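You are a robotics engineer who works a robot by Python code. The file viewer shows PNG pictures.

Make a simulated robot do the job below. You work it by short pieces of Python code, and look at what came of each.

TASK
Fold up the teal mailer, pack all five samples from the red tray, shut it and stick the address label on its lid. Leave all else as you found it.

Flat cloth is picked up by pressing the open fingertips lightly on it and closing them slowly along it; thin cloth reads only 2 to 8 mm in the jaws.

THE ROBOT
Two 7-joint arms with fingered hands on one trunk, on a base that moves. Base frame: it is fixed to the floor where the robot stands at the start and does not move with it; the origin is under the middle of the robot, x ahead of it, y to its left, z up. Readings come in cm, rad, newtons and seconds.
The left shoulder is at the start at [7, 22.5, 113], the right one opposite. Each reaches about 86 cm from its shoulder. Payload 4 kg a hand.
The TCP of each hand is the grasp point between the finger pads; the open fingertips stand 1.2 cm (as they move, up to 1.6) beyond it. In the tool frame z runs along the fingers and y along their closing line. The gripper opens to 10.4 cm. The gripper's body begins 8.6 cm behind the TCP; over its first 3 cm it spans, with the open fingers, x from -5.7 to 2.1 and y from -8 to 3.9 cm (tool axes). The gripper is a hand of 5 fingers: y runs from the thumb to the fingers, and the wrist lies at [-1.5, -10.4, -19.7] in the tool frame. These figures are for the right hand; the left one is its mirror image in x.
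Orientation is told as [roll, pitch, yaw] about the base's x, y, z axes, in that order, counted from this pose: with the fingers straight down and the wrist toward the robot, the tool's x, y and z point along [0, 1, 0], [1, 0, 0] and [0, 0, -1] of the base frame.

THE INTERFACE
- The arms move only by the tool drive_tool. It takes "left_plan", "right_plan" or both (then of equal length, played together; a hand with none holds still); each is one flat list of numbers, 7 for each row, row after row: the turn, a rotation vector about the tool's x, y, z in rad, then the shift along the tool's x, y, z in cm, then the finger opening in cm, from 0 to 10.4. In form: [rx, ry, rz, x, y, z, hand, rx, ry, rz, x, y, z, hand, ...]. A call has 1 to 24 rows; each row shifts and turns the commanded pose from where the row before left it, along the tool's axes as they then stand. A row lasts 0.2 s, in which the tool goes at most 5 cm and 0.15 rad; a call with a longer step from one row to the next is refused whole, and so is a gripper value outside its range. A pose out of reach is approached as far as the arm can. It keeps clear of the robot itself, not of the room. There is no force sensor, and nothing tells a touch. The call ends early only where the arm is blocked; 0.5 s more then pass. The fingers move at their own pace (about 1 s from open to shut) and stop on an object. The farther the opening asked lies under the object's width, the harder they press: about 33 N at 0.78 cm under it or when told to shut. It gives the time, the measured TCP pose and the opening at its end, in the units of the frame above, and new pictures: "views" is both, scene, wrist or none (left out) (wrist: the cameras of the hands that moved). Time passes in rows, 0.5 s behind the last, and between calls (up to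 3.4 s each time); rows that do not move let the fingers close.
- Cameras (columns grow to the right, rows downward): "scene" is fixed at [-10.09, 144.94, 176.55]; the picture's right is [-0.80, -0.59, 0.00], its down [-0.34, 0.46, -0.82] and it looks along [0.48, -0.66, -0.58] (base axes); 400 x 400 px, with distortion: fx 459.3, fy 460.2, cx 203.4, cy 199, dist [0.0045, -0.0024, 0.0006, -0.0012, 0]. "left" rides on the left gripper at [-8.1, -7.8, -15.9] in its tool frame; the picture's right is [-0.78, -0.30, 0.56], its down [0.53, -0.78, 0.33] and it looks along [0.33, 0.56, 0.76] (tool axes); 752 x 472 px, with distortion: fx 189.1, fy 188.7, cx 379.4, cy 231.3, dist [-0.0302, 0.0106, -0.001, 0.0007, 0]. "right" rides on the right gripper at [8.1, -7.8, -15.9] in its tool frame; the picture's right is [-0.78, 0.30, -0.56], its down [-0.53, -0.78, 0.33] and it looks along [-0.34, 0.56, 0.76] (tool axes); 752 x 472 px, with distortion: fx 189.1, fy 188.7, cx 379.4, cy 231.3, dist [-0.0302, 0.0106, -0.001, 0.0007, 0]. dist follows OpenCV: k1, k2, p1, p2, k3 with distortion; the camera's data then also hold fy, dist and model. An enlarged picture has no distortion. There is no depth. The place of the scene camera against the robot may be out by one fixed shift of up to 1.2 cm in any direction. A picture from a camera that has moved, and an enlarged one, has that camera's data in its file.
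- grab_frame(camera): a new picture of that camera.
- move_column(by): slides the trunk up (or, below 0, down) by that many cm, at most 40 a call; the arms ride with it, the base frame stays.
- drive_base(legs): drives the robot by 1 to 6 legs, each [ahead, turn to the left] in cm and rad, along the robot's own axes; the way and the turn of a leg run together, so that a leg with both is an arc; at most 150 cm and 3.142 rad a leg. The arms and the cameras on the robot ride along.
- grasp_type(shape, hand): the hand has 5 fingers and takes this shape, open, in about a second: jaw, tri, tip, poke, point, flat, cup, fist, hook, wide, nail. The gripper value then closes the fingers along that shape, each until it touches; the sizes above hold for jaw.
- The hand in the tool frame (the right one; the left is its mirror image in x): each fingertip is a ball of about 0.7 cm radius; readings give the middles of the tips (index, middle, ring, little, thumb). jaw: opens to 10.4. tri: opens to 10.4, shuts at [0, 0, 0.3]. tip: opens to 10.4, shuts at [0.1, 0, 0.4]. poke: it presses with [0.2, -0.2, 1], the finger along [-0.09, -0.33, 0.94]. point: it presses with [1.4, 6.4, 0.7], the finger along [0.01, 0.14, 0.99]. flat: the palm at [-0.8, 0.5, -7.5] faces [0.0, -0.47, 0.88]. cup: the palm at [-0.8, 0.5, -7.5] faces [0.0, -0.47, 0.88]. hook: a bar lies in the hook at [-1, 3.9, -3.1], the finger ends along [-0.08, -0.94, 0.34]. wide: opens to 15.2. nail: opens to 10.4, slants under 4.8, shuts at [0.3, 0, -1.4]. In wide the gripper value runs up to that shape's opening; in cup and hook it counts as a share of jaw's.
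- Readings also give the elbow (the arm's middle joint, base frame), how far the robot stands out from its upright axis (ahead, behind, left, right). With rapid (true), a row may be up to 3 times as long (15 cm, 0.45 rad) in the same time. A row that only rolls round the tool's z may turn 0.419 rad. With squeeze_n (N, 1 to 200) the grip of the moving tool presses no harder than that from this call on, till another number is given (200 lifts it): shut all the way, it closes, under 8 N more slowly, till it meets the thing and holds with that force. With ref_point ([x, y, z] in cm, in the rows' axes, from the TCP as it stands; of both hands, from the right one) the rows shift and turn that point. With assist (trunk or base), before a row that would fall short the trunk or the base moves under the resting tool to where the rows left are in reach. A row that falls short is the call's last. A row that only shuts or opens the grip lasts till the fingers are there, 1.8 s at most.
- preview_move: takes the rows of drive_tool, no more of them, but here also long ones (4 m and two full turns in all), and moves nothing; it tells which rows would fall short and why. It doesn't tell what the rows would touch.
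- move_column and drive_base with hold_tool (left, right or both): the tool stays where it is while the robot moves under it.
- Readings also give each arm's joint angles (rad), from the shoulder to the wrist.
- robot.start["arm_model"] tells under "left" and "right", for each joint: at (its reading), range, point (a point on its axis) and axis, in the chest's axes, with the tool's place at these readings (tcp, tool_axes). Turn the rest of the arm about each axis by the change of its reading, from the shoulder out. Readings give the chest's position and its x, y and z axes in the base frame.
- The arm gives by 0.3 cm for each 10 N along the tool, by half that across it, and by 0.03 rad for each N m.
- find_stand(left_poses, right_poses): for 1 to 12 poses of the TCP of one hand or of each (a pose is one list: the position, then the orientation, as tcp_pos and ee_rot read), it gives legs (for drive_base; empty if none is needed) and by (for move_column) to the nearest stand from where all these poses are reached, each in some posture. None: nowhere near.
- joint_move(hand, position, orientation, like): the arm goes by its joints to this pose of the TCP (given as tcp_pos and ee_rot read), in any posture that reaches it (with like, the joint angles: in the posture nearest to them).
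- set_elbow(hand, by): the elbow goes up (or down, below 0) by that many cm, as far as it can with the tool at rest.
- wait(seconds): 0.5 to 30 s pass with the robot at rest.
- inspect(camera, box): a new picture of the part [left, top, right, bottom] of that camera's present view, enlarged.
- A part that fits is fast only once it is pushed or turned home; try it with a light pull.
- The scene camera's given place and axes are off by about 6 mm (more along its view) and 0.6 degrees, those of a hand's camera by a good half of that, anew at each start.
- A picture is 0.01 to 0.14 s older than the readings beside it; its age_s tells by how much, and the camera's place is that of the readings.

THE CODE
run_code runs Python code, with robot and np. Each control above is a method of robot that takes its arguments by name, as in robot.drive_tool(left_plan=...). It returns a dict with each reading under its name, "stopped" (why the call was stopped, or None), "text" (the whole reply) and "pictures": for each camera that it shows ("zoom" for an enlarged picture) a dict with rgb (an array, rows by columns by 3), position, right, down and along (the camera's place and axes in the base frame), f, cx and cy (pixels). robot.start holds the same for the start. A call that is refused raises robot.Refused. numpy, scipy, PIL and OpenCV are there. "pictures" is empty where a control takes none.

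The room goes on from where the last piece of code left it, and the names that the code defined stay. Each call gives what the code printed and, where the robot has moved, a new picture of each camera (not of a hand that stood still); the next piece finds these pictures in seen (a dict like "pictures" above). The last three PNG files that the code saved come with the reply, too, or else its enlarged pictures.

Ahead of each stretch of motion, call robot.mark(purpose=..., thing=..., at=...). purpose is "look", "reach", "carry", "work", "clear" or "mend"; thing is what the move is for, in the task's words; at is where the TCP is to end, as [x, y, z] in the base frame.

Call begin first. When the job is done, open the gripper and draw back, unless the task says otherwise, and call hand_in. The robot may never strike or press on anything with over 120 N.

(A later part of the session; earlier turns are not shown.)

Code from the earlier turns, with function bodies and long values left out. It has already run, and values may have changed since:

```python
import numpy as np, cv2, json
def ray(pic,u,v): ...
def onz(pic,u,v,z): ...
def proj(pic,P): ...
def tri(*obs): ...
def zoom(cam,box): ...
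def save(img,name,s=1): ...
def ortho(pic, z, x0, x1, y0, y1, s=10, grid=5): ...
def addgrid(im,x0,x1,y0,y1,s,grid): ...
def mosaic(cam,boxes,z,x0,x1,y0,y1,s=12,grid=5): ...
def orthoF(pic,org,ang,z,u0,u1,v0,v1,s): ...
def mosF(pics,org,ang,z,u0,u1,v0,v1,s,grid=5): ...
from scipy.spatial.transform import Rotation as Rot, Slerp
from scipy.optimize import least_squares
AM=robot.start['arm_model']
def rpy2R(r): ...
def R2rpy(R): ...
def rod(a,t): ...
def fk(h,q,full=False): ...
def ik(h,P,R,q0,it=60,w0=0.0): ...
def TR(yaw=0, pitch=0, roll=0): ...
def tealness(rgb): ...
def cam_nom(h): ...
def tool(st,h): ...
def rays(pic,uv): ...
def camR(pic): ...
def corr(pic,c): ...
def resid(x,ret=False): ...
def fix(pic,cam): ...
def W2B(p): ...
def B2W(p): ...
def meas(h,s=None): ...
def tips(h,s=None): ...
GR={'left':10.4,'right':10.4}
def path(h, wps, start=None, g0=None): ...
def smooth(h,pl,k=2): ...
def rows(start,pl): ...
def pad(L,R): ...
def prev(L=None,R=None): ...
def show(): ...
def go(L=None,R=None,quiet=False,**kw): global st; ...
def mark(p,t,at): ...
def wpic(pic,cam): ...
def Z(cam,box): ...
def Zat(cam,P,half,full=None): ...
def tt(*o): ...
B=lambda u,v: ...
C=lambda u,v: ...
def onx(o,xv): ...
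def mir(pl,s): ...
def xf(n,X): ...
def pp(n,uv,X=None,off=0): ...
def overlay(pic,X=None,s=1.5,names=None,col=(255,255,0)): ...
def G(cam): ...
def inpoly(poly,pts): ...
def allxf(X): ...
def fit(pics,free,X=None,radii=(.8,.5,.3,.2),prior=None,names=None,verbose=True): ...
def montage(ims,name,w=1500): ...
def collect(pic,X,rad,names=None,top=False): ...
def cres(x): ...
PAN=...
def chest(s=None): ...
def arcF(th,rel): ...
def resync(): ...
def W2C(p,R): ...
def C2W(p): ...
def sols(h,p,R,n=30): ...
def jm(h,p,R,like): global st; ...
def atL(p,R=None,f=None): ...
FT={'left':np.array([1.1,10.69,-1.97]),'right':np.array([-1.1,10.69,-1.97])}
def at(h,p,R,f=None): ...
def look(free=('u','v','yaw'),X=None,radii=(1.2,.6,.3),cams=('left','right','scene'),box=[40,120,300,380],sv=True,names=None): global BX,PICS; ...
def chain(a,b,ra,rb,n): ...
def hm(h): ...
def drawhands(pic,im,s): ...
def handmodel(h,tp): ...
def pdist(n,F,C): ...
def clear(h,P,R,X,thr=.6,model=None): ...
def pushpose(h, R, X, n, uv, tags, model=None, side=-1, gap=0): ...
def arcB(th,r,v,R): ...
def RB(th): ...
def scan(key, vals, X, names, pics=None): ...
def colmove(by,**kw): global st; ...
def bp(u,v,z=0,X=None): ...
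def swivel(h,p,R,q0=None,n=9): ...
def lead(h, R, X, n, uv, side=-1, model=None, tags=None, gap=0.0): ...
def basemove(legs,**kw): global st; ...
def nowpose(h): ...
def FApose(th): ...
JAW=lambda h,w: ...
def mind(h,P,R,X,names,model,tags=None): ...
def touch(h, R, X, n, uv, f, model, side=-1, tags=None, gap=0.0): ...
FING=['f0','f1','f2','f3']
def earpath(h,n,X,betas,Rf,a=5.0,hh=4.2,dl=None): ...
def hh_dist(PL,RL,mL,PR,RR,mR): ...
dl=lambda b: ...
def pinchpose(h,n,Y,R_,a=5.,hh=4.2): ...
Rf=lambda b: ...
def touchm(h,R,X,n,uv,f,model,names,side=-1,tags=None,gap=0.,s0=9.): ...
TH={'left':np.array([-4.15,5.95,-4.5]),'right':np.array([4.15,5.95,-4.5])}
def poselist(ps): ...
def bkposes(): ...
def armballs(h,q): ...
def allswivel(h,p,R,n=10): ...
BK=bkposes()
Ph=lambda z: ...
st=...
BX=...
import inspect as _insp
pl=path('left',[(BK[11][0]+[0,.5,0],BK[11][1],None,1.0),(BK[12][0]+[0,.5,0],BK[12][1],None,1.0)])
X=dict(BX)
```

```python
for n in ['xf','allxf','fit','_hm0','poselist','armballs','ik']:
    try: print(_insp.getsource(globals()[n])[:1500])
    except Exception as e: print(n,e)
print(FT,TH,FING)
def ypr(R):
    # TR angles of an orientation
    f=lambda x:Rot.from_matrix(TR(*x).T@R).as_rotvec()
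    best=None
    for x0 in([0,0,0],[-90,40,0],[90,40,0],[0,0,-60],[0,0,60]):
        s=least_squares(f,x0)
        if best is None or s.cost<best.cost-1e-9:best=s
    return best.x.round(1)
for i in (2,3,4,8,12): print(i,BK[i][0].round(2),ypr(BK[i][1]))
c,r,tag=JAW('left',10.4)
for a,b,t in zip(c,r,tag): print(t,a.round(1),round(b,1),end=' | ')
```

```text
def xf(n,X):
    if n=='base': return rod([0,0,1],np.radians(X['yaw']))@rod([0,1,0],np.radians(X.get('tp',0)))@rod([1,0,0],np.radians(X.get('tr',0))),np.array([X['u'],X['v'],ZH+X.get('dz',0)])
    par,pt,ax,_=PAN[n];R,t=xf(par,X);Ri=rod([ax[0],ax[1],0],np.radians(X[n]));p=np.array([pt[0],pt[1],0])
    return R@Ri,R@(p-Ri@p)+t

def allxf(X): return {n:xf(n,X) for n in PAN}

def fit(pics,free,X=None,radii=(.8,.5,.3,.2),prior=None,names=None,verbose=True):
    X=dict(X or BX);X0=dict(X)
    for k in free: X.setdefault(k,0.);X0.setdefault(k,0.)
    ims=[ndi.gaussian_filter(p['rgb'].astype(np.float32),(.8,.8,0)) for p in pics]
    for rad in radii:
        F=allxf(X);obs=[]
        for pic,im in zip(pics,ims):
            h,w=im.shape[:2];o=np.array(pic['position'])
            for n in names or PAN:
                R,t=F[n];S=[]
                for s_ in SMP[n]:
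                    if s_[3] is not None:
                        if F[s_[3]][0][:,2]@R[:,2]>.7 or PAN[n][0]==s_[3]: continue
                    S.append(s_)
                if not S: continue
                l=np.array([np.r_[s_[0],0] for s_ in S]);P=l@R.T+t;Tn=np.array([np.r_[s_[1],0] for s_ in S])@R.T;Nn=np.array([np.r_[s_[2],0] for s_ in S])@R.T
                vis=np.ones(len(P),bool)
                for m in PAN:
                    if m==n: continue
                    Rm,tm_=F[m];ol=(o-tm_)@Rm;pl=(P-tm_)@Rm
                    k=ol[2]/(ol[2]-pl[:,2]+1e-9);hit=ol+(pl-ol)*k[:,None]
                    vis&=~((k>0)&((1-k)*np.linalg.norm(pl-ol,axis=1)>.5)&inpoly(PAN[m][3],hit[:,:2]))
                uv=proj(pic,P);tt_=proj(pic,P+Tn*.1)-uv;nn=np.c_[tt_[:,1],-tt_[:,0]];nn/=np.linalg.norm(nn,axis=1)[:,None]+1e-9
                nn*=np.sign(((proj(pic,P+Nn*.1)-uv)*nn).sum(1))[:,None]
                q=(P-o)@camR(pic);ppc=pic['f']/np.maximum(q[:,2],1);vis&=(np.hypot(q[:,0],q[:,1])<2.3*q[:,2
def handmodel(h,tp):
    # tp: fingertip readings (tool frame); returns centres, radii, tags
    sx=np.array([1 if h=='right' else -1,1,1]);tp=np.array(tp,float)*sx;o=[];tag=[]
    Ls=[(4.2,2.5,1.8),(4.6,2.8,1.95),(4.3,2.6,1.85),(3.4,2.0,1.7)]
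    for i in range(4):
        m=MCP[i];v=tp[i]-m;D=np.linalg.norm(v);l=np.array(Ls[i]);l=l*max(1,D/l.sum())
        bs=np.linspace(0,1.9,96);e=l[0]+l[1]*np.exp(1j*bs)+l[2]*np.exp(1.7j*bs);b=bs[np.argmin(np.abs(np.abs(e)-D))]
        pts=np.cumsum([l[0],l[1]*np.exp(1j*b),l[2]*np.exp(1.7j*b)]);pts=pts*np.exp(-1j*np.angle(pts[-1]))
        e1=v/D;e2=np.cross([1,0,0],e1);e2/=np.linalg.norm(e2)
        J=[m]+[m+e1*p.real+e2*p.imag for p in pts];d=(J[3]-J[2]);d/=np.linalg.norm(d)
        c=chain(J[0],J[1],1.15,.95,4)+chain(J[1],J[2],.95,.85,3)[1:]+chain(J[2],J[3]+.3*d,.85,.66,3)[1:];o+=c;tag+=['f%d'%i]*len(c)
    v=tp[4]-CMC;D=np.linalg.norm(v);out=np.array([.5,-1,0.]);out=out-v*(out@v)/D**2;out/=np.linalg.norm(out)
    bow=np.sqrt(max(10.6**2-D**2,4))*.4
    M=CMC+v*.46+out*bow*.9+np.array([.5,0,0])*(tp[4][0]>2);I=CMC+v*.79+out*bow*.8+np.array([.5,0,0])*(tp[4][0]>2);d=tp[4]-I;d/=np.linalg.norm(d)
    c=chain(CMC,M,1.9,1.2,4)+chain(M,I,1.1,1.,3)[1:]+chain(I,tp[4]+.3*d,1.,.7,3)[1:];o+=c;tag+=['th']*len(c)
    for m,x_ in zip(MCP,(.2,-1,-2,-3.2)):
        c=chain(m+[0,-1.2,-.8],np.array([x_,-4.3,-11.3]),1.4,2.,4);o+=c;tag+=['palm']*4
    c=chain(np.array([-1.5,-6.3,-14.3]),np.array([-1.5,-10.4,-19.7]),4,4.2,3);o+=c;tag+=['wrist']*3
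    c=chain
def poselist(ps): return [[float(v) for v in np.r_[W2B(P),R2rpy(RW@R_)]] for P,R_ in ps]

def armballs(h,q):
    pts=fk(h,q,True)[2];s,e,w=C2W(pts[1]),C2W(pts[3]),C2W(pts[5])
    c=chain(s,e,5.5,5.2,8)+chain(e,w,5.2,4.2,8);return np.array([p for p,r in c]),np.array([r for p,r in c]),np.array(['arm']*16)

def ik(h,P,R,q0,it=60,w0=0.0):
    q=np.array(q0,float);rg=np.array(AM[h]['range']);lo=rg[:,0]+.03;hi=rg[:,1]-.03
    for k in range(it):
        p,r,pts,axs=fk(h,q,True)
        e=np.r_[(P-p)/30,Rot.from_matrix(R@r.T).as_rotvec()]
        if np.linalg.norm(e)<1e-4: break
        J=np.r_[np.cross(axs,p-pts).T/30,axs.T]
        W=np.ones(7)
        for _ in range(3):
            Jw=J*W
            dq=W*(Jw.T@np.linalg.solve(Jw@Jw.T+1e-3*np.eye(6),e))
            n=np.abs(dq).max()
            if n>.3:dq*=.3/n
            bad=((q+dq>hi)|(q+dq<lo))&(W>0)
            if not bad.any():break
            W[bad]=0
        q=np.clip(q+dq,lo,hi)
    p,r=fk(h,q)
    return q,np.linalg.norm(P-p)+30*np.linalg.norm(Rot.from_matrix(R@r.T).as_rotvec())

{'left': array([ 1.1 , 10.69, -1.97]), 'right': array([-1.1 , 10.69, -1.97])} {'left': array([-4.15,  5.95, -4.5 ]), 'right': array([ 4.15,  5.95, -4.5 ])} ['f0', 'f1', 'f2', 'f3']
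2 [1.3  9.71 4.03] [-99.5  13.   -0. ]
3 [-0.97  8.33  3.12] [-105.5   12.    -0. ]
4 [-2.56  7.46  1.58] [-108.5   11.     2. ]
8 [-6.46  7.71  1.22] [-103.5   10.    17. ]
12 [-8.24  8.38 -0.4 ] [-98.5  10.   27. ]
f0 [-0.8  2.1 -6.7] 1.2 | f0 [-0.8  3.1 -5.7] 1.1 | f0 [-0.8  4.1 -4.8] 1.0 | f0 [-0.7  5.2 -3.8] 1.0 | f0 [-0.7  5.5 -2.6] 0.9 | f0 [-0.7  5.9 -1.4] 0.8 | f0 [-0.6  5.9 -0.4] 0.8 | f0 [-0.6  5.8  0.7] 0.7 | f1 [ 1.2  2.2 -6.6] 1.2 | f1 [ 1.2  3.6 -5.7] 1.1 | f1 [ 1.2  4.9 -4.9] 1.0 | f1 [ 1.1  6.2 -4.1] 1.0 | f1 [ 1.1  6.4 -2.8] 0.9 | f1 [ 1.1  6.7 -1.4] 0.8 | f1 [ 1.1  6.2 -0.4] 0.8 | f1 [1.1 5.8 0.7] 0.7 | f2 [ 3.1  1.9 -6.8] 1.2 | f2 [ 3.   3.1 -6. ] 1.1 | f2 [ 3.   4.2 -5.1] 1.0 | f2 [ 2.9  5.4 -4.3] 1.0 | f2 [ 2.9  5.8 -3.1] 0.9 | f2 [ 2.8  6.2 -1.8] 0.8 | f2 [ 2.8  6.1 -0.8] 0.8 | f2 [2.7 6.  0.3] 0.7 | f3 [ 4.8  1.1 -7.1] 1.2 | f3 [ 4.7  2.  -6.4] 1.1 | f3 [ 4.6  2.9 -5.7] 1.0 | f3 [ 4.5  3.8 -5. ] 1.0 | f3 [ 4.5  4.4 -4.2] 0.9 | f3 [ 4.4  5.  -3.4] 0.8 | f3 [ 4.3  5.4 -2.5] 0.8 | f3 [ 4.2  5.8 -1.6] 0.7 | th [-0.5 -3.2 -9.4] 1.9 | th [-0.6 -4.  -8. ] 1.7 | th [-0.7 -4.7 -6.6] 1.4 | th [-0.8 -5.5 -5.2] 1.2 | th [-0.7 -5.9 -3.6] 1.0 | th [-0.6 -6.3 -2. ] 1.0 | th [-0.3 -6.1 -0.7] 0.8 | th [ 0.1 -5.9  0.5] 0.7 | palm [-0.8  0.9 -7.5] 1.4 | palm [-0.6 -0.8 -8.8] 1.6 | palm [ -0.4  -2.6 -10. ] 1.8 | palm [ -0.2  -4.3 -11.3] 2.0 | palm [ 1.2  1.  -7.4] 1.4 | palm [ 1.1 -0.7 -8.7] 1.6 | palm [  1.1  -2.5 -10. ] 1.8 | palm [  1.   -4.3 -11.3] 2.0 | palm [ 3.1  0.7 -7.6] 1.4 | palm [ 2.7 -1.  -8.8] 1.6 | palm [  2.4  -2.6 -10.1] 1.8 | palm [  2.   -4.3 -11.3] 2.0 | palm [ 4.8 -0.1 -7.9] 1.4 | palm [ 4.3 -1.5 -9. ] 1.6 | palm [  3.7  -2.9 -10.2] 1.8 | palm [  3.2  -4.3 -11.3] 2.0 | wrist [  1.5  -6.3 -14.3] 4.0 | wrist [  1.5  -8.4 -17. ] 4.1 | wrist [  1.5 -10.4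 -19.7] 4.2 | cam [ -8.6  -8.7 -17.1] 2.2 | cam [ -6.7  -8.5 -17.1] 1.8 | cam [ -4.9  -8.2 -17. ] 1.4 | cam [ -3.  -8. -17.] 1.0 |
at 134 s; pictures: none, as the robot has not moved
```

```python
def backear(h,X,es,Rf,a=5.,zc=5.0,wf=None):
    n='eBL' if h=='left' else 'eBR';sg=1 if h=='left' else -1;o=[]
    th=np.radians(X['B'])
    for e in es:
        Y=dict(X);Y[n]=e;R_=Rf(e);hh=(zc-a*np.sin(np.radians(max(e,0)))*np.cos(th))/np.sin(th)
        for w in np.arange(10.4,0,-.1):
            m=JAW(h,w);P=touch(h,R_,Y,n,[8.1+hh,sg*(12.25+a)],[0,-w/2-.77,.25],m,tags=['th'])
            if wf is None or mind(h,P,R_,Y,['B','lid','wL','wR'],m,FING)<wf(e): break
        o.append((P,R_,Y,w))
    return o
X=dict(BX);X.update(B=72,lid=0,eBL=0,eBR=0,F=73,tp=0)
yw=X['yaw']
Rf=lambda e:TR(yw+np.interp(e,[0,90,155],[10,10,8]),np.interp(e,[0,155],[0,0]),-62)
wf=lambda e:np.interp(e,[0,60,100,130,145],[99,99,3,1,.03])
EB=backear('left',X,[0,20,40,60,80,100,115,130,145,155],Rf,wf=wf)
q=np.array(st['left_joint angles']);mR=hm('right');PR,RR=meas('right')
for P,R_,Y,w in EB:
    m=JAW('left',w);q,er=ik('left',*W2C(P,R_),q) if False else (q,0)
    print(Y['eBL'],P.round(1),round(w,1),clear('left',P,R_,Y,.9,m),'|',hh_dist(P,R_,m,PR,RR,mR))
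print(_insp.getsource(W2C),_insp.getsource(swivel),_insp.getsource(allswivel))
```

```text
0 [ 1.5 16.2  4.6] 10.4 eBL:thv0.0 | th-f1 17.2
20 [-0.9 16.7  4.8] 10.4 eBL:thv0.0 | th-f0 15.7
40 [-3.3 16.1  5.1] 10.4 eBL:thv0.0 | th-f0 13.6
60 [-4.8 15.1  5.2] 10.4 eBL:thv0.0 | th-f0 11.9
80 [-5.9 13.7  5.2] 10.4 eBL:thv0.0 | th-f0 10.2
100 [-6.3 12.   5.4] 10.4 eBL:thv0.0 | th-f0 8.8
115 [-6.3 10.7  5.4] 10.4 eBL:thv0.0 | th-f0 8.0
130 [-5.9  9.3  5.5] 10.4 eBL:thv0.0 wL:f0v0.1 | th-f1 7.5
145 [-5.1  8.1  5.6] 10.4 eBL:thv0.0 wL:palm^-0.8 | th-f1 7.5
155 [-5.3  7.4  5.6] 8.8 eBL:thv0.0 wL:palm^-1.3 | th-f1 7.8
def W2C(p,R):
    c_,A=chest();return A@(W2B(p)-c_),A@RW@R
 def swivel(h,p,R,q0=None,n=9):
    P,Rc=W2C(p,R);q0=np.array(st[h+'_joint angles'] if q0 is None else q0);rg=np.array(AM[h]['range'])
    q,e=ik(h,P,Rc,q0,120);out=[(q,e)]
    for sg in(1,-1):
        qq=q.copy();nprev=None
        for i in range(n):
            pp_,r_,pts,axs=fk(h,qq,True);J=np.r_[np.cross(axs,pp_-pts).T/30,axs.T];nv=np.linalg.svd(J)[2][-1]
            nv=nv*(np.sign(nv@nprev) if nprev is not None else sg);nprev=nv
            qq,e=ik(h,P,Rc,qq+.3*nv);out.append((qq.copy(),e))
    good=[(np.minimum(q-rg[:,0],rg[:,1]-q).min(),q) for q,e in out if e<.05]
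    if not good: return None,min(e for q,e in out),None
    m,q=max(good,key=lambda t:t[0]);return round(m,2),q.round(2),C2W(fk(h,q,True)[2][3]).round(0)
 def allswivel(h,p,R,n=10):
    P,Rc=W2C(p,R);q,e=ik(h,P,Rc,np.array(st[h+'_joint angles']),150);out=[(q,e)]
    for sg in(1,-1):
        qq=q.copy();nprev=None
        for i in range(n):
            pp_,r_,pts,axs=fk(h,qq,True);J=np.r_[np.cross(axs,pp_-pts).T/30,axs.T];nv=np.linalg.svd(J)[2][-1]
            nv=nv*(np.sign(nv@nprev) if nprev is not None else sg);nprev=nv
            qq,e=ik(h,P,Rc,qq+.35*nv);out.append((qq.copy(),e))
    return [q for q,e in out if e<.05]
at 134 s; pictures: none, as the robot has not moved
```

```python
Rf=lambda e:TR(yw+np.interp(e,[0,90,155],[10,10,8]),np.interp(e,[0,100,155],[0,0,0]),np.interp(e,[0,60,130],[-66,-68,-78]))
wf=lambda e:np.interp(e,[0,60,100,130,145],[99,4,2.5,1,.03])
EB=backear('left',X,[0,20,40,60,80,100,115,130,145,155],Rf,a=4.8,zc=5.2,wf=wf)
q=np.array(st['left_joint angles'])
for P,R_,Y,w in EB:
    m=JAW('left',w);q,er=ik('left',*W2C(P,R_),q)
    print(Y['eBL'],P.round(1),round(w,1),clear('left',P,R_,Y,.9,m),'|',hh_dist(P,R_,m,PR,RR,mR),q.round(2),round(er,2))
print(np.array(AM['left']['range']).round(2).tolist())
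# release and way out
mF=hm('left')
for i in (5,4,3,2):
    Y=dict(X);Y['B']=max(72,BK[i][2]['B']);print(i,clear('left',BK[i][0]+[0,.5,0],BK[i][1],Y,1.5,mF))
P0=EB[0][0]+[2.0,1.0,.3];R0_=EB[0][1]
print(clear('left',P0,R0_,X,2,mF),'||',clear('left',P0,R0_,X,2,JAW('left',10.4)))
for t in np.linspace(0,1,6):
    P=(BK[2][0]+[0,.5,0])*(1-t)+P0*t;R_=BK[2][1]@Rot.from_rotvec(Rot.from_matrix(BK[2][1].T@R0_).as_rotvec()*t).as_matrix()
    print(t,clear('left',P,R_,X,2,mF),'||',clear('left',P,R_,X,2,JAW('left',10.4)))
print(np.degrees(Rot.from_matrix(BK[2][1].T@R0_).magnitude()))
```

```text
0 [ 1.5 16.   4.8] 10.4 eBL:thv0.0 table:f3 0.9 | th-f1 17.1 [ 0.73  1.01 -1.17  1.47  2.82 -0.3  -0.45] 0.0
20 [-0.9 16.5  5.1] 10.4 eBL:thv0.0 | th-f0 15.6 [ 0.63  1.06 -1.09  1.55  2.83 -0.29 -0.47] 0.0
40 [-3.2 15.9  5.3] 10.4 eBL:thv0.0 | th-f0 13.6 [ 0.53  1.09 -1.02  1.64  2.83 -0.25 -0.49] 0.0
60 [-6.2 14.8  5.3] 7.3 eBL:thv0.0 | th-f0 12.0 [ 0.39  1.12 -0.92  1.75  2.83 -0.2  -0.52] 0.0
80 [-6.9 13.6  5.4] 7.7 eBL:thv0.0 | th-f0 10.4 [ 0.3   1.08 -0.83  1.77  2.83 -0.2  -0.54] 0.0
100 [-7.6 12.   5.5] 7.4 eBL:thv0.0 | th-f0 9.1 [ 0.25  1.03 -0.78  1.78  2.83 -0.21 -0.56] 0.0
115 [-8.  10.6  5.6] 6.5 eBL:thv0.0 | th-f0 8.4 [ 0.22  0.99 -0.75  1.78  2.83 -0.22 -0.57] 0.0
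130 [-7.9  9.4  5.7] 5.9 eBL:thv0.0 | th-f1 7.9 [ 0.22  0.94 -0.75  1.77  2.83 -0.23 -0.58] 0.0
145 [-8.4  8.2  5.7] 3.5 B:f0v-0.1 lid:f0v0.4 eBL:thv0.0 wL:f0v0.1 | th-f1 7.8 [ 0.22  0.94 -0.77  1.79  2.82 -0.21 -0.58] 0.0
155 [-7.4  7.5  5.7] 4.4 eBL:thv0.0 wL:f0v0.0 | th-f1 7.9 [ 0.28  0.92 -0.81  1.76  2.81 -0.2  -0.56] 0.0
[[-1.15, 2.97], [-0.4, 2.57], [-2.57, 2.57], [0.03, 2.51], [-2.86, 2.86], [-2.01, 2.01], [-3.0, 3.0]]
5 B:thv1.3
4 B:thv1.3 lid:thv1.3
3 lid:thv1.2
2 
table:f3 0.7 || table:f3 1.2
0.0  || table:th 1.4
0.2  || table:th 0.9
0.4  || table:th 0.9
0.6000000000000001  || table:th 1.5
0.8  || 
1.0 table:f3 0.7 || table:f3 1.2
111.63286278972055
at 134 s; pictures: none, as the robot has not moved
```

```python
for i in (0,5,9):
    print(i,swivel('left',EB[i][0],EB[i][1]))
    for q in sorted(allswivel('left',EB[i][0],EB[i][1]),key=lambda q:q[2])[::2]:
        print('   ',q.round(2),C2W(fk('left',q,True)[2][3]).round(0))
rel=[(BK[i][0]+[0,.5,0],BK[i][1],None,2.5,1 if i>5 else 2) for i in (10,8,7,6,5,4,3,2)]
pl=path('left',rel+[(P0,R0_,None,4)]+[(P,R_,w,3) for P,R_,Y,w in EB])
r=prev(pl);print([k for k in r])
```

```text
0 (np.float64(1.05), array([ 0.27,  0.65, -0.27,  1.47,  1.69, -0.7 ,  0.21]), array([-41.,  38.,  12.]))
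    [ 0.73  1.01 -1.18  1.47  2.83 -0.3  -0.46] [-37.  46.  24.]
    [ 0.73  1.01 -1.18  1.47  2.83 -0.3  -0.46] [-37.  46.  24.]
    [ 0.73  1.01 -1.18  1.47  2.83 -0.3  -0.46] [-37.  46.  24.]
    [ 0.73  1.01 -1.18  1.47  2.83 -0.3  -0.46] [-37.  46.  24.]
    [ 0.73  1.01 -1.18  1.47  2.83 -0.3  -0.46] [-37.  46.  24.]
    [ 0.73  1.01 -1.17  1.47  2.82 -0.3  -0.45] [-37.  46.  23.]
    [ 0.54  0.94 -0.87  1.47  2.35 -0.37 -0.1 ] [-38.  44.  20.]
    [ 0.35  0.79 -0.5   1.47  1.91 -0.55  0.14] [-40.  42.  15.]
    [ 0.24  0.52 -0.1   1.47  1.54 -0.84  0.21] [-41.  35.  10.]
    [ 0.27  0.2   0.28  1.47  1.21 -1.18  0.14] [-40.  26.   7.]
    [ 0.42 -0.1   0.66  1.47  0.88 -1.48 -0.04] [-36.  17.   8.]
5 (np.float64(0.74), array([-0.06,  0.4 ,  0.05,  1.78,  1.52, -0.84,  0.25]), array([-50.,  32.,   7.]))
    [ 0.25  1.03 -0.78  1.78  2.83 -0.21 -0.56] [-44.  46.  20.]
    [ 0.25  1.03 -0.78  1.78  2.83 -0.21 -0.56] [-44.  46.  20.]
    [ 0.25  1.03 -0.78  1.78  2.83 -0.21 -0.56] [-44.  46.  20.]
    [ 0.25  1.03 -0.78  1.78  2.83 -0.21 -0.56] [-44.  46.  20.]
    [ 0.25  1.03 -0.78  1.78  2.83 -0.21 -0.56] [-44.  46.  20.]
    [ 0.24  1.02 -0.77  1.78  2.79 -0.21 -0.53] [-44.  46.  20.]
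    [ 0.11  0.93 -0.56  1.78  2.3  -0.28 -0.12] [-46.  45.  17.]
    [-0.02  0.74 -0.28  1.78  1.85 -0.48  0.18] [-49.  41.  12.]
    [-0.06  0.4   0.05  1.78  1.52 -0.84  0.25] [-50.  32.   7.]
    [ 0.02  0.03  0.37  1.78  1.26 -1.24  0.16] [-48.  21.   4.]
    [ 0.21 -0.29  0.72  1.78  0.99 -1.59 -0.  ] [-43.  11.   6.]
9 (np.float64(0.76), array([-0.02,  0.46, -0.15,  1.76,  1.64, -0.67,  0.23]), array([-49.,  34.,   8.]))
    [ 0.29  0.92 -0.82  1.76  2.83 -0.2  -0.58] [-43.  44.  17.]
    [ 0.28  0.92 -0.82  1.76  2.83 -0.2  -0.57] [-43.  44.  17.]
    [ 0.28  0.92 -0.82  1.76  2.83 -0.2  -0.57] [-43.  44.  17.]
    [ 0.28  0.92 -0.82  1.76  2.83 -0.2  -0.57] [-43.  44.  17.]
    [ 0.28  0.92 -0.82  1.76  2.83 -0.2  -0.57] [-43.  44.  17.]
    [ 0.28  0.92 -0.81  1.76  2.8  -0.21 -0.54] [-43.  44.  17.]
    [ 0.16  0.83 -0.62  1.76  2.3  -0.27 -0.13] [-45.  42.  15.]
    [ 0.03  0.64 -0.34  1.76  1.85 -0.47  0.17] [-47.  38.  10.]
    [-0.03  0.31 -0.01  1.76  1.51 -0.83  0.23] [-49.  29.   6.]
    [ 0.03 -0.06  0.33  1.76  1.25 -1.22  0.15] [-48.  18.   4.]
    [ 0.2  -0.37  0.69  1.76  0.98 -1.56 -0.02] [-43.   8.   7.]
n 38 k 2 every row is in reach
left fingertips at the last pose, as now bent (base frame): [[54.7, 81.7, 93.4], [55.7, 81.8, 91.0], [54.6, 82.5, 89.0], [52.2, 83.7, 87.0], [50.8, 83.0, 95.3]]
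['stopped', 'text', 'every row is in reach', 'left fingertips at the last pose, as now bent (base frame)', 'pictures']
at 134 s; pictures: scene
```

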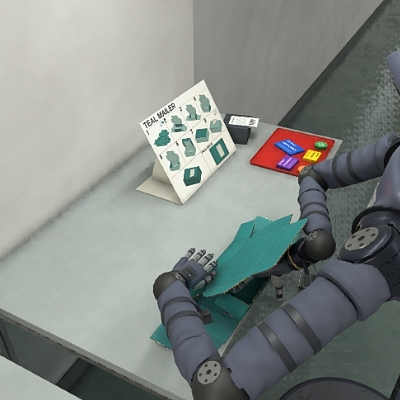

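```python
P0=EB[0][0]+[3.0,1.0,1.5]
rel=[(BK[i][0]+[0,.5,0],BK[i][1],None,2.5,1 if i>5 else 2) for i in (10,8,7,6,5,4,3,2)]
pl1=path('left',rel)
Rm=BK[2][1]@Rot.from_rotvec(Rot.from_matrix(BK[2][1].T@R0_).as_rotvec()*.5).as_matrix()
pl2=path('left',[((BK[2][0]+P0)/2+[1,1,1.5],Rm,None,4),(P0,R0_,None,4)],start=pl1[-1][:2])
mark('clear','back wall of the mailer',pl1[-1][0])
go(pl1,quiet=True)
mark('reach','left back ear of the mailer',P0)
go(pl2)
X=dict(BX);X.update(B=72,lid=0,eBL=0,eBR=0,F=73,tp=0)
look(('B','lid','u','v','yaw','eBL','eBR','wL','F'),X,radii=(2,1.2,.6,.3))
```

```text
left tcp [ 4.38 17.13  6.37] err [-0.09  0.13  0.03] [-0.004 -0.002  0.003] w 0.0 elbow [-36.  44.  22.] q [ 0.67  0.94 -0.97  1.37  2.45 -0.42 -0.14]
right tcp [-24.89   1.96   0.38] err [ 0.07 -0.02  0.81] [ 0.015 -0.035 -0.003] w 9.78 elbow [-28. -33.  17.] q [ 0.89  0.25 -1.79  2.19 -0.01 -1.66  1.53]
{'B': (63.82, 5), 'lid': (1.14, 8), 'u': (-17.87, ''), 'v': (-0.57, ''), 'yaw': (-5.51, ''), 'eBL': (-0.5, 79), 'eBR': (-0.17, 59), 'wL': (-12.03, 81), 'F': (73.01, 30)} med 0.045
at 141 s; pictures: scene, left, a.png, b.png, c.png
```

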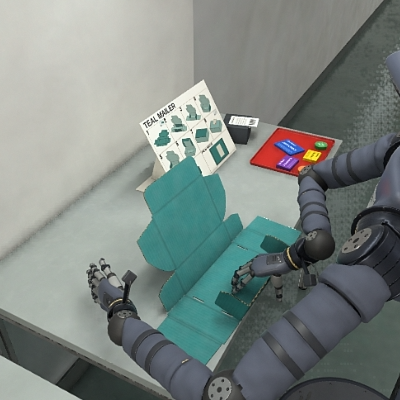

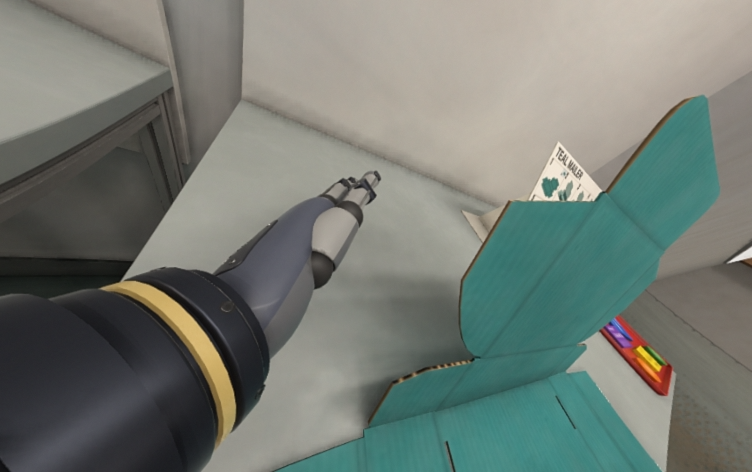

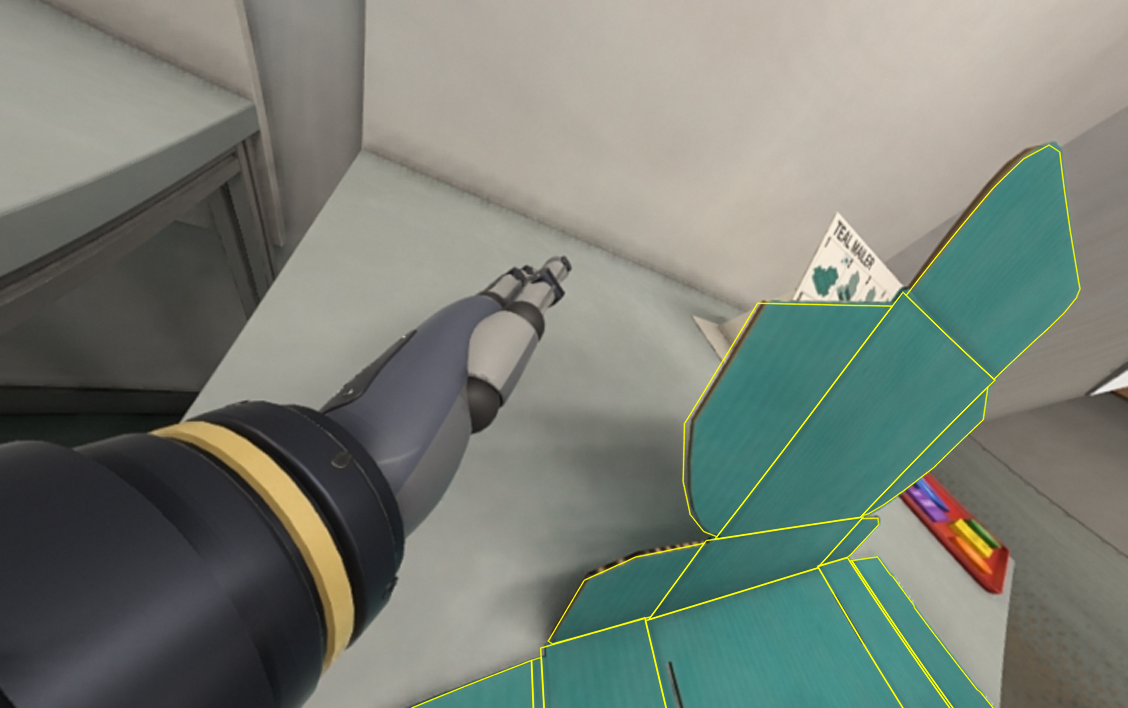

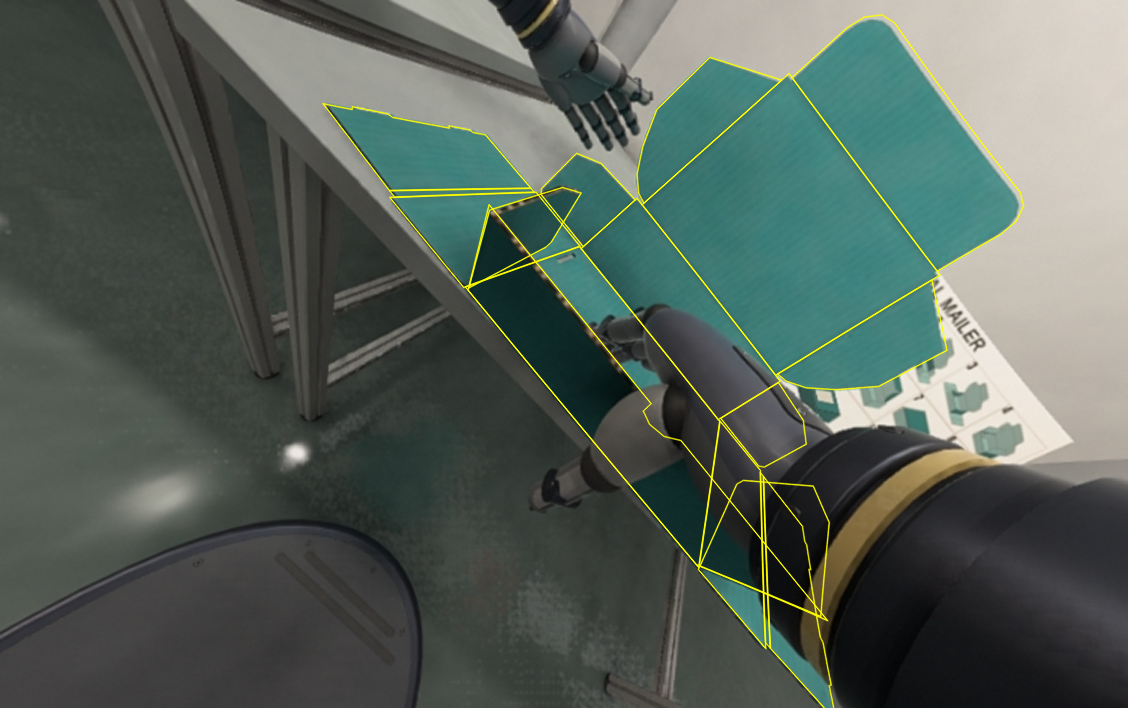

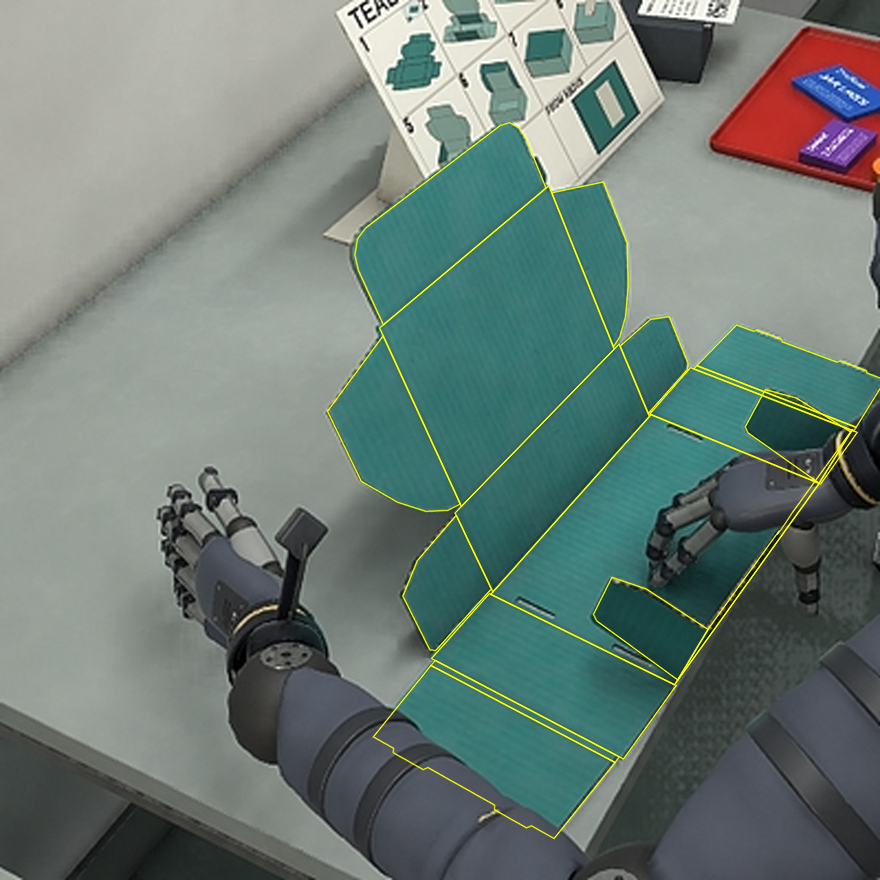

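```python
for P,e,i in (((-7.44,8.62,1.23),(-.017,.016,.004),10),((-7.9,8.83,.8),(-.039,.026,.008),12)):
    R_=rod(np.array(e)/np.linalg.norm(e),np.linalg.norm(e))@BK[i][1];P=np.array(P)
    T=P+R_@TH['left'];Rb,tb=xf('base',dict(BX,tp=0));l=(T-tb)@Rb
    out=[]
    for B in np.arange(130,160,1.):
        Y=dict(BX,B=B,lid=136.5-B,tp=0)
        out.append((B,mind('left',P,R_,Y,['B'],mF),mind('right',PR,RR,Y,['B','lid'],mR)))
    out=np.array(out);print(i,'thumb rel',l.round(2),'B at touch',np.interp(0,out[:,1],out[:,0]).round(1))
    Y=dict(BX,B=142,lid=-5.5,tp=0);print('  left',clear('left',P,R_,Y,1.5,mF));print('  right',clear('right',PR,RR,Y,2.5,mR))
print(out[::3].round(2))
p=Zat('left',np.array([pp('eBL',[8.4,12.3]),pp('eBL',[8.4,14.5])]),25);save(p['rgb'],'a.png')
p=Zat('left',np.array([pp('base',[6,11.9]),pp('base',[2.5,11.9])]),25);save(p['rgb'],'b.png')
```

```text
10 thumb rel [3.21 5.53 4.52] B at touch 131.1
  left B:thv1.2
  right base:f1^-0.3 F:palm^-0.0 B:f3^2.5 lid:f1^1.3 tuck:wrist^1.1 table:f1 -0.1
12 thumb rel [2.69 5.64 3.93] B at touch 137.9
  left B:thv0.4 lid:thv0.9 wL:thv1.5
  right base:f1^-0.3 F:palm^-0.0 B:f3^2.5 lid:f1^1.3 tuck:wrist^1.1 table:f1 -0.1
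[[130.    -0.75   2.86]
 [133.    -0.55   2.47]
 [136.    -0.22   2.07]
 [139.     0.12   1.68]
 [142.     0.45   1.29]
 [145.     0.77   0.9 ]
 [148.     1.1    0.51]
 [151.     1.41   0.13]
 [154.     1.73  -0.25]
 [157.     2.03  -0.62]]
at 142 s; pictures: a.png, b.png
```

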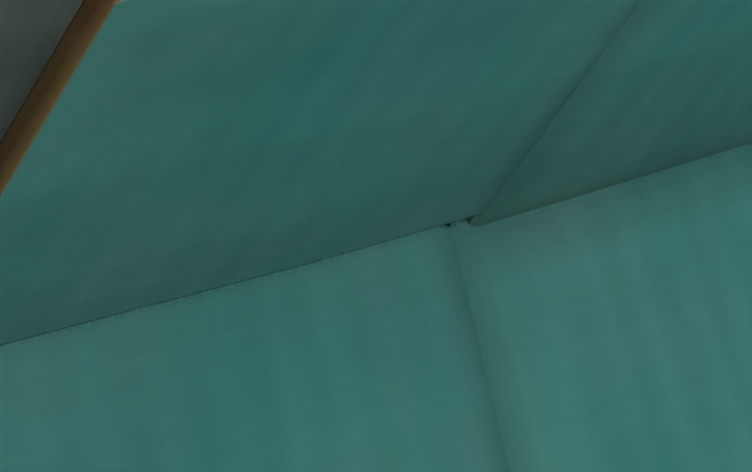

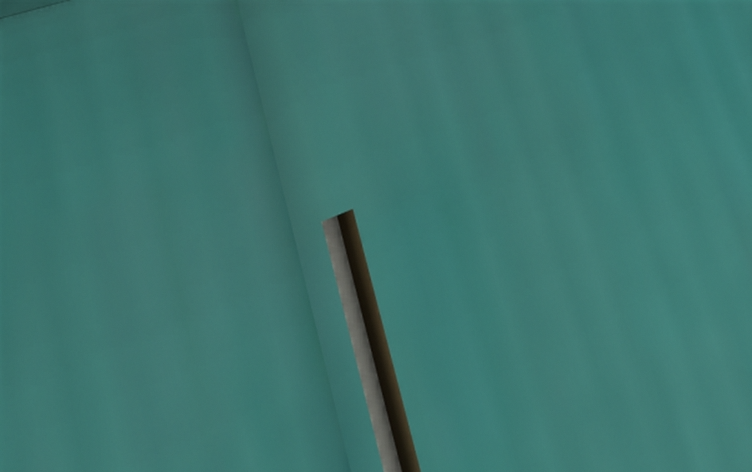

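```python
def backear(h,X,es,Rf,a=5.,zc=5.0,wf=None,Bf=None):
    n='eBL' if h=='left' else 'eBR';sg=1 if h=='left' else -1;o=[]
    for e in es:
        Y=dict(X);Y[n]=e;R_=Rf(e)
        if Bf: Y['B']=Bf(e)
        th=np.radians(Y['B']);hh=(zc-a*np.sin(np.radians(max(e,0)))*np.cos(th))/np.sin(th)
        def pose(w):
            m=JAW(h,w);P=touch(h,R_,Y,n,[8.1+hh,sg*(12.25+a)],[0,-w/2-.77,.25],m,tags=['th'])
            return P,mind(h,P,R_,Y,['B','lid'],m,FING)-wf(e)
        w=10.4;P,d=pose(w)
        while d>.02 and w>0:
            w=max(0,w-max(.03,min(d*.8,1.)));P,d=pose(w)
        o.append((P,R_,Y,w))
    return o
X=dict(BX);yw=X['yaw']
Rf=lambda e:TR(yw+np.interp(e,[0,90,155],[10,10,6]),0,np.interp(e,[0,60,130],[-68,-70,-79]))
wf=lambda e:np.interp(e,[0,60,100,130,140],[4,3,1.6,.3,0])
EB=backear('left',X,[0,20,40,60,80,100,115,130,142,153],Rf,a=4.6,zc=5.2,wf=wf,Bf=lambda e:np.interp(e,[0,60,125,153],[64,67,67,78]))
for P,R_,Y,w in EB:
    m=JAW('left',w)
    print(Y['eBL'],P.round(1),round(w,1),clear('left',P,R_,Y,.9,m),'|',hh_dist(P,R_,m,PR,RR,mR))
PL,RL=meas('left');tf=np.array(st['left_fingertips'],float)
tj=np.array([[-.62,5.86,.36],[1.1,5.9,.38],[2.75,6,0],[4.25,5.7,-1.9],[0,-5.97,.25]])
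for t in np.linspace(0,1,6): print(t,clear('left',PL,RL,X,2,handmodel('left',tf*(1-t)+tj*t)))
```

```text
0 [-1.1 15.1  3.6] 0 eBL:thv0.0 table:f3 -0.7 | th-f1 18.2
20 [-4.1 16.2  4.2] 0 eBL:thv0.0 table:f3 -0.1 | th-f0 16.7
40 [-7.  15.9  4.9] 0 eBL:thv0.0 oL:f3^0.8 table:f3 0.5 | th-f0 14.6
60 [-7.2 14.6  5.3] 4.2 eBL:thv0.0 | th-f0 12.3
80 [-7.4 13.3  5.4] 5.7 eBL:thv0.0 | th-f0 10.7
100 [-7.5 11.8  5.5] 6.4 eBL:thv0.0 | th-f0 9.5
115 [-7.8 10.6  5.6] 5.9 eBL:thv0.0 | th-f1 8.8
130 [-8.2  9.3  5.7] 4.6 B:f0v0.3 lid:f0v0.5 eBL:thv0.0 oL:palm^0.8 wL:f0v0.6 | th-f1 8.2
142 [-8.6  8.4  5.7] 3.6 B:f0v0.0 lid:f0v0.6 eBL:thv0.0 oL:palm^0.8 wL:f0v0.4 | th-f1 7.8
153 [-8.8  7.7  5.6] 2.8 B:f0v-0.0 lid:f0v0.7 eBL:thv0.0 oL:palm^0.8 wL:f0v0.3 | th-f1 7.6
0.0 table:f3 2.0
0.2 
0.4 
0.6000000000000001 
0.8 
1.0
at 142 s; pictures: none, as the robot has not moved
```

```python
def earw(h,X,es,ws,Rf,a,zc,Bf):
    n='eBL' if h=='left' else 'eBR';sg=1 if h=='left' else -1;o=[]
    for e,w in zip(es,ws):
        Y=dict(X);Y[n]=e;R_=Rf(e);Y['B']=Bf(e)
        th=np.radians(Y['B']);hh=(zc-a*np.sin(np.radians(max(e,0)))*np.cos(th))/np.sin(th)
        o.append((touch(h,R_,Y,n,[8.1+hh,sg*(12.25+a)],[0,-w/2-.77,.25],JAW(h,w),tags=['th']),R_,Y,w))
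    return o
Bf=lambda e:np.interp(e,[0,60,125,153],[64,67,67,78])
EB=earw('left',X,[0,20,40,60,80,100,115],[10.4,9.8,9,8.2,7.4,6.6,6.],Rf,4.6,5.3,Bf)+backear('left',X,[130,142,153],Rf,a=4.6,zc=5.3,wf=wf,Bf=Bf)
for P,R_,Y,w in EB: print(Y['eBL'],P.round(1),round(w,1),clear('left',P,R_,Y,.9,JAW('left',w)))
mark('reach','left back ear of the mailer',EB[0][0])
st=robot.grasp_type(shape='jaw',hand='left');GR['left']=10.4;print(st['stopped'],np.round(st['left_fingertips'],1).tolist(),st['left_gripper_width'])
pl=path('left',[(EB[0][0]+[.5,0,0],EB[0][1],10.4,2.5)]+[(P,R_,w,1.6) for P,R_,Y,w in EB[1:7]])
r=prev(pl)
if 'every row' in r['text']:
    mark('work','left back ear of the mailer',pl[-1][0]);go(pl)
    look(('B','lid','u','v','yaw','eBL'),EB[6][2],radii=(1.5,1.,.6,.3))
```

```text
0 [ 2.3 15.7  4.6] 10.4 eBL:thv0.0 table:f3 0.6
20 [-0.3 16.2  4.9] 9.8 eBL:thv0.0 table:f3 0.8
40 [-3.1 15.7  5.2] 9 eBL:thv0.0
60 [-5.2 14.7  5.4] 8.2 eBL:thv0.0
80 [-6.5 13.4  5.5] 7.4 eBL:thv0.0
100 [-7.4 11.8  5.6] 6.6 eBL:thv0.0
115 [-7.6 10.6  5.7] 6.0 eBL:thv0.0
130 [-8.1  9.3  5.8] 4.6 B:f0v0.3 lid:f0v0.5 eBL:thv0.0 wL:f0v0.6
142 [-8.6  8.4  5.8] 3.6 B:f0v0.0 lid:f0v0.5 eBL:thv0.0 wL:f0v0.3
153 [-8.8  7.7  5.7] 2.8 B:f0v-0.0 lid:f0v0.6 eBL:thv0.0 oL:palm^0.9 wL:f0v0.2
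None [[-0.6, 6.0, 0.2], [1.1, 6.1, 0.4], [2.7, 6.6, -0.2], [4.4, 5.9, -1.9], [-0.9, -5.3, 0.3]] 9.77
n 13 k 1 every row is in reach
left fingertips at the last pose, as now bent (base frame): [[50.9, 81.5, 92.2], [50.9, 81.7, 90.5], [51.2, 82.7, 89.0], [50.0, 84.6, 87.8], [39.8, 79.0, 92.4]]
left tcp [-7.65 10.52  5.7 ] err [-0.   -0.05 -0.02] [-0.003 -0.002 -0.003] w 3.83 elbow [-45.  44.  16.] q [ 0.13  0.9  -0.58  1.75  2.46 -0.31 -0.26]
right tcp [-24.89   1.95   0.32] err [ 0.06 -0.03  0.75] [ 0.014 -0.037 -0.003] w 9.84 elbow [-28. -33.  17.] q [ 0.89  0.25 -1.79  2.19 -0.01 -1.66  1.54]
{'B': (68.74, 28), 'lid': (-1.23, 9), 'u': (-17.8, ''), 'v': (-0.59, ''), 'yaw': (-5.34, ''), 'eBL': (121.17, 69)} med 0.058
at 146 s; pictures: scene, left, a.png, b.png, c.png
```

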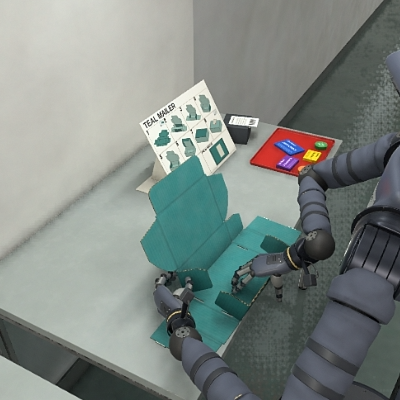

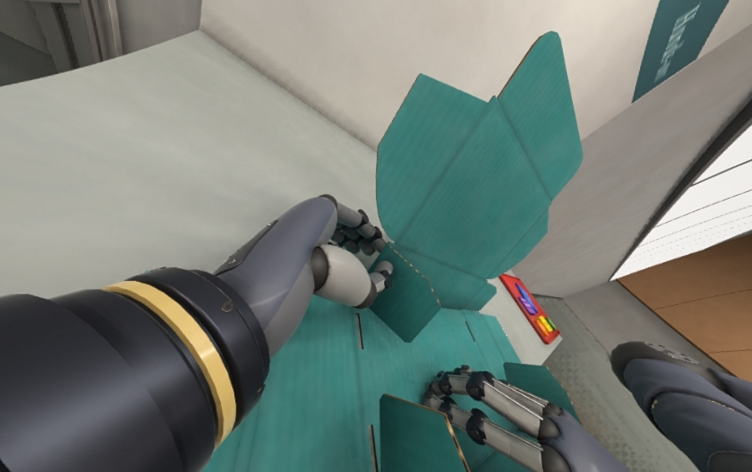

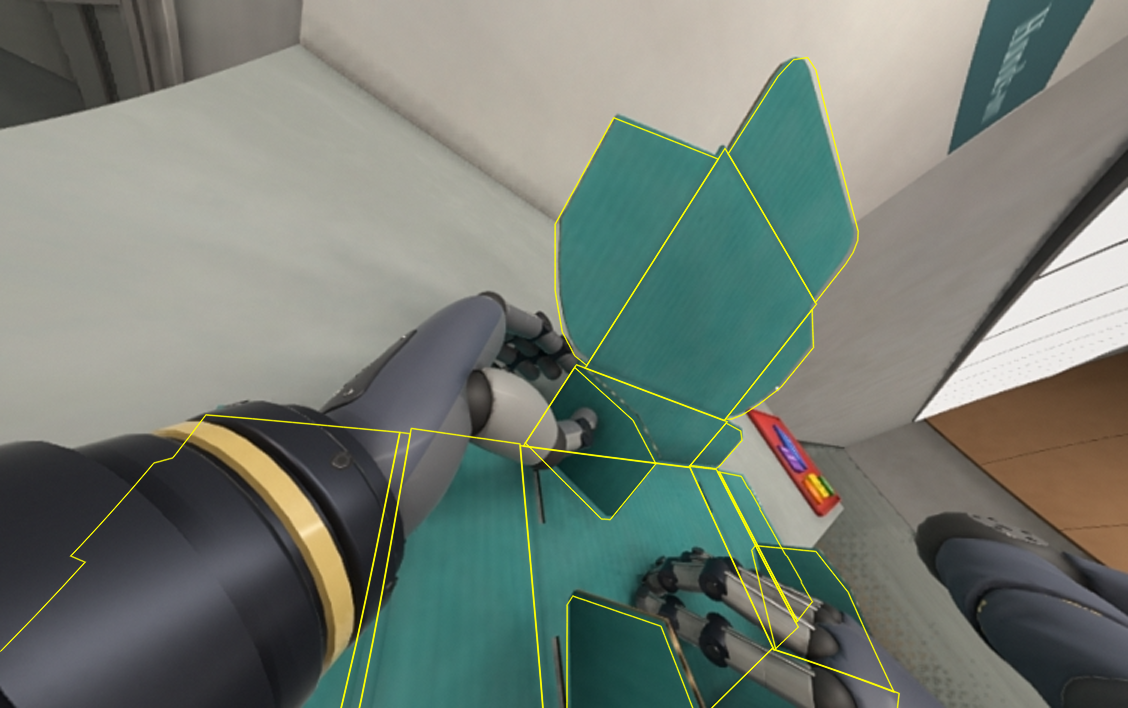

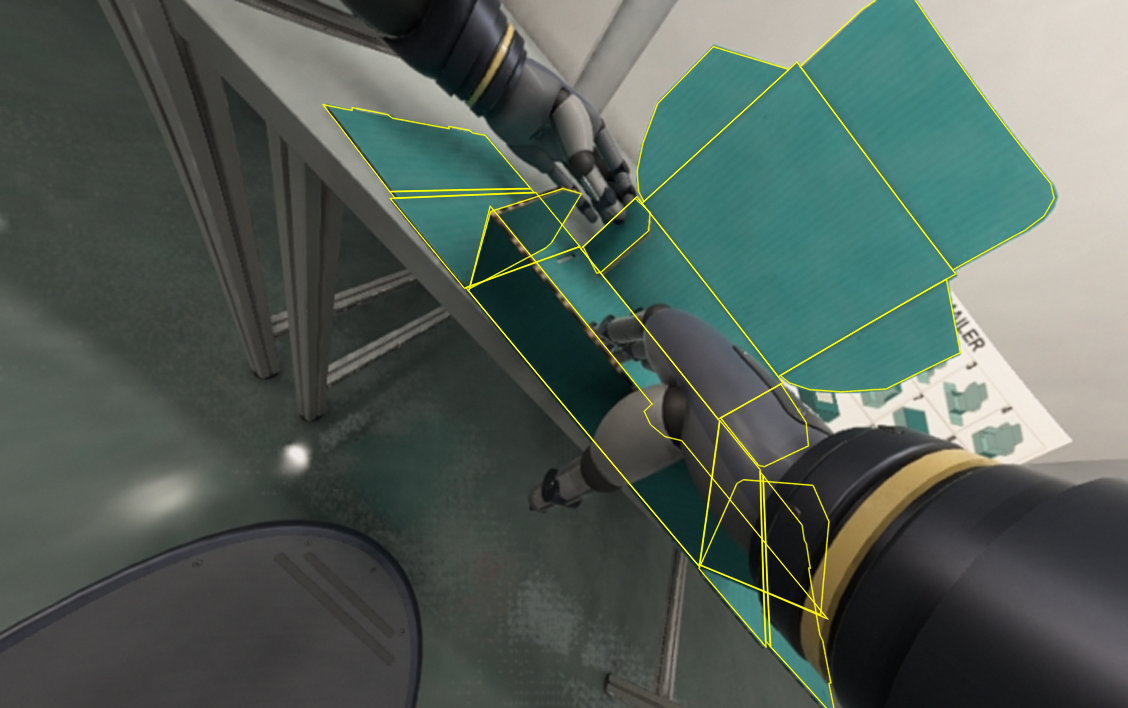

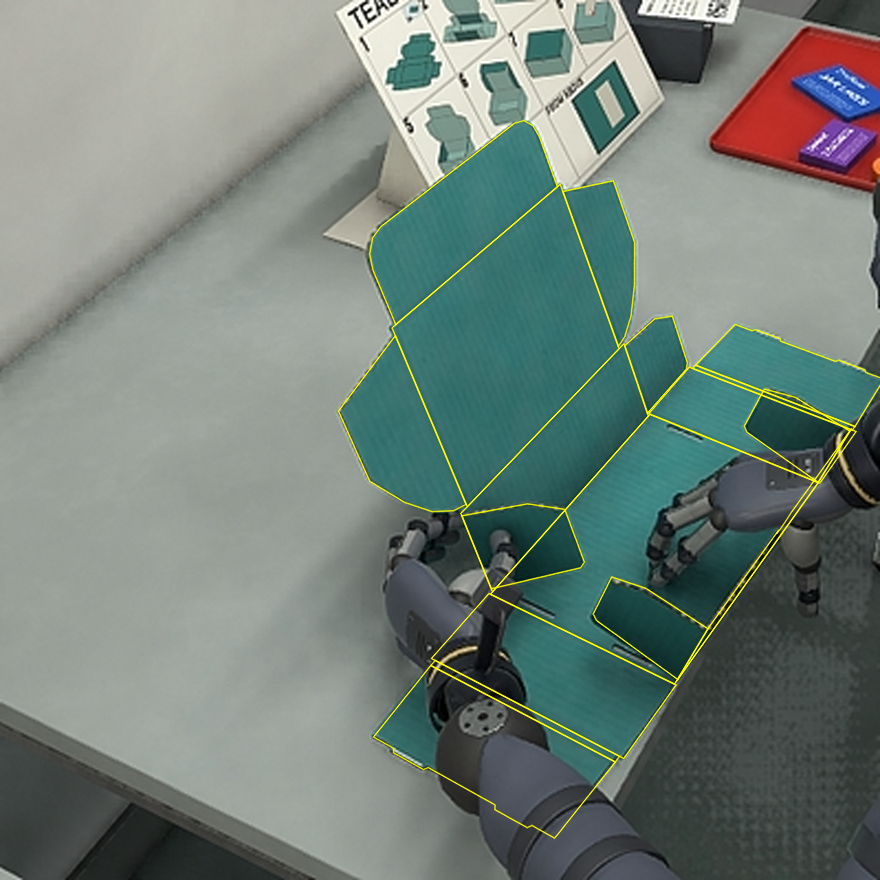

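```python
print(st['text'][:2500])
m=hm('left');PL,RL=meas('left');print(clear('left',PL,RL,BX,1.2,m))
```

```text
time_s: 146.3
left_tcp_pos: [44.97, 80.54, 91.62]
left_ee_rot: [-1.348, -0.002, 0.209]
left_gripper_width: 3.83
left_shape: jaw
left_fingertips: [[-0.53, 2.22, 0.33], [1.15, 2.74, 0.27], [2.81, 3.77, 0.06], [4.18, 3.99, -1.19], [-0.16, -1.19, 0.07]]
left_joint angles: [0.129, 0.901, -0.585, 1.752, 2.463, -0.311, -0.265]
left_elbow: [2.27, 107.48, 102.12]
right_tcp_pos: [29.32, 69.33, 86.24]
right_ee_rot: [0.002, -0.179, 0.48]
right_gripper_width: 9.84
right_shape: jaw
right_fingertips: [[0.67, 5.96, 0.34], [-0.99, 5.94, 0.39], [-2.71, 5.85, 0.11], [-4.19, 5.71, -1.88], [0.0, -6.04, 0.15]]
right_joint angles: [0.892, 0.253, -1.789, 2.189, -0.01, -1.663, 1.536]
right_elbow: [31.81, 34.02, 102.67]
left joints allow a turn about the tool's z of: [2.793, -0.349]
trunk travel left (down, up): [-72.6, 21.4]
robot x, y, heading: [-3.08, 58.59, 0.123]
stands out: [56.6, 27.0, 55.7, 35.9]
chest position: [-3.17, 58.8, 123.01]
chest axes: [[0.9927, 0.1207, 0.0011], [-0.1207, 0.9927, 0.0004], [-0.001, -0.0006, 1.0]]
B:f0v-0.1 lid:f0v0.4 eBL:thv-0.3 oL:palm^1.2 sL:palm^1.1 iL:palm^1.1 wL:f0v0.6 table:f3 1.1
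at 146 s; pictures: none, as the robot has not moved
```

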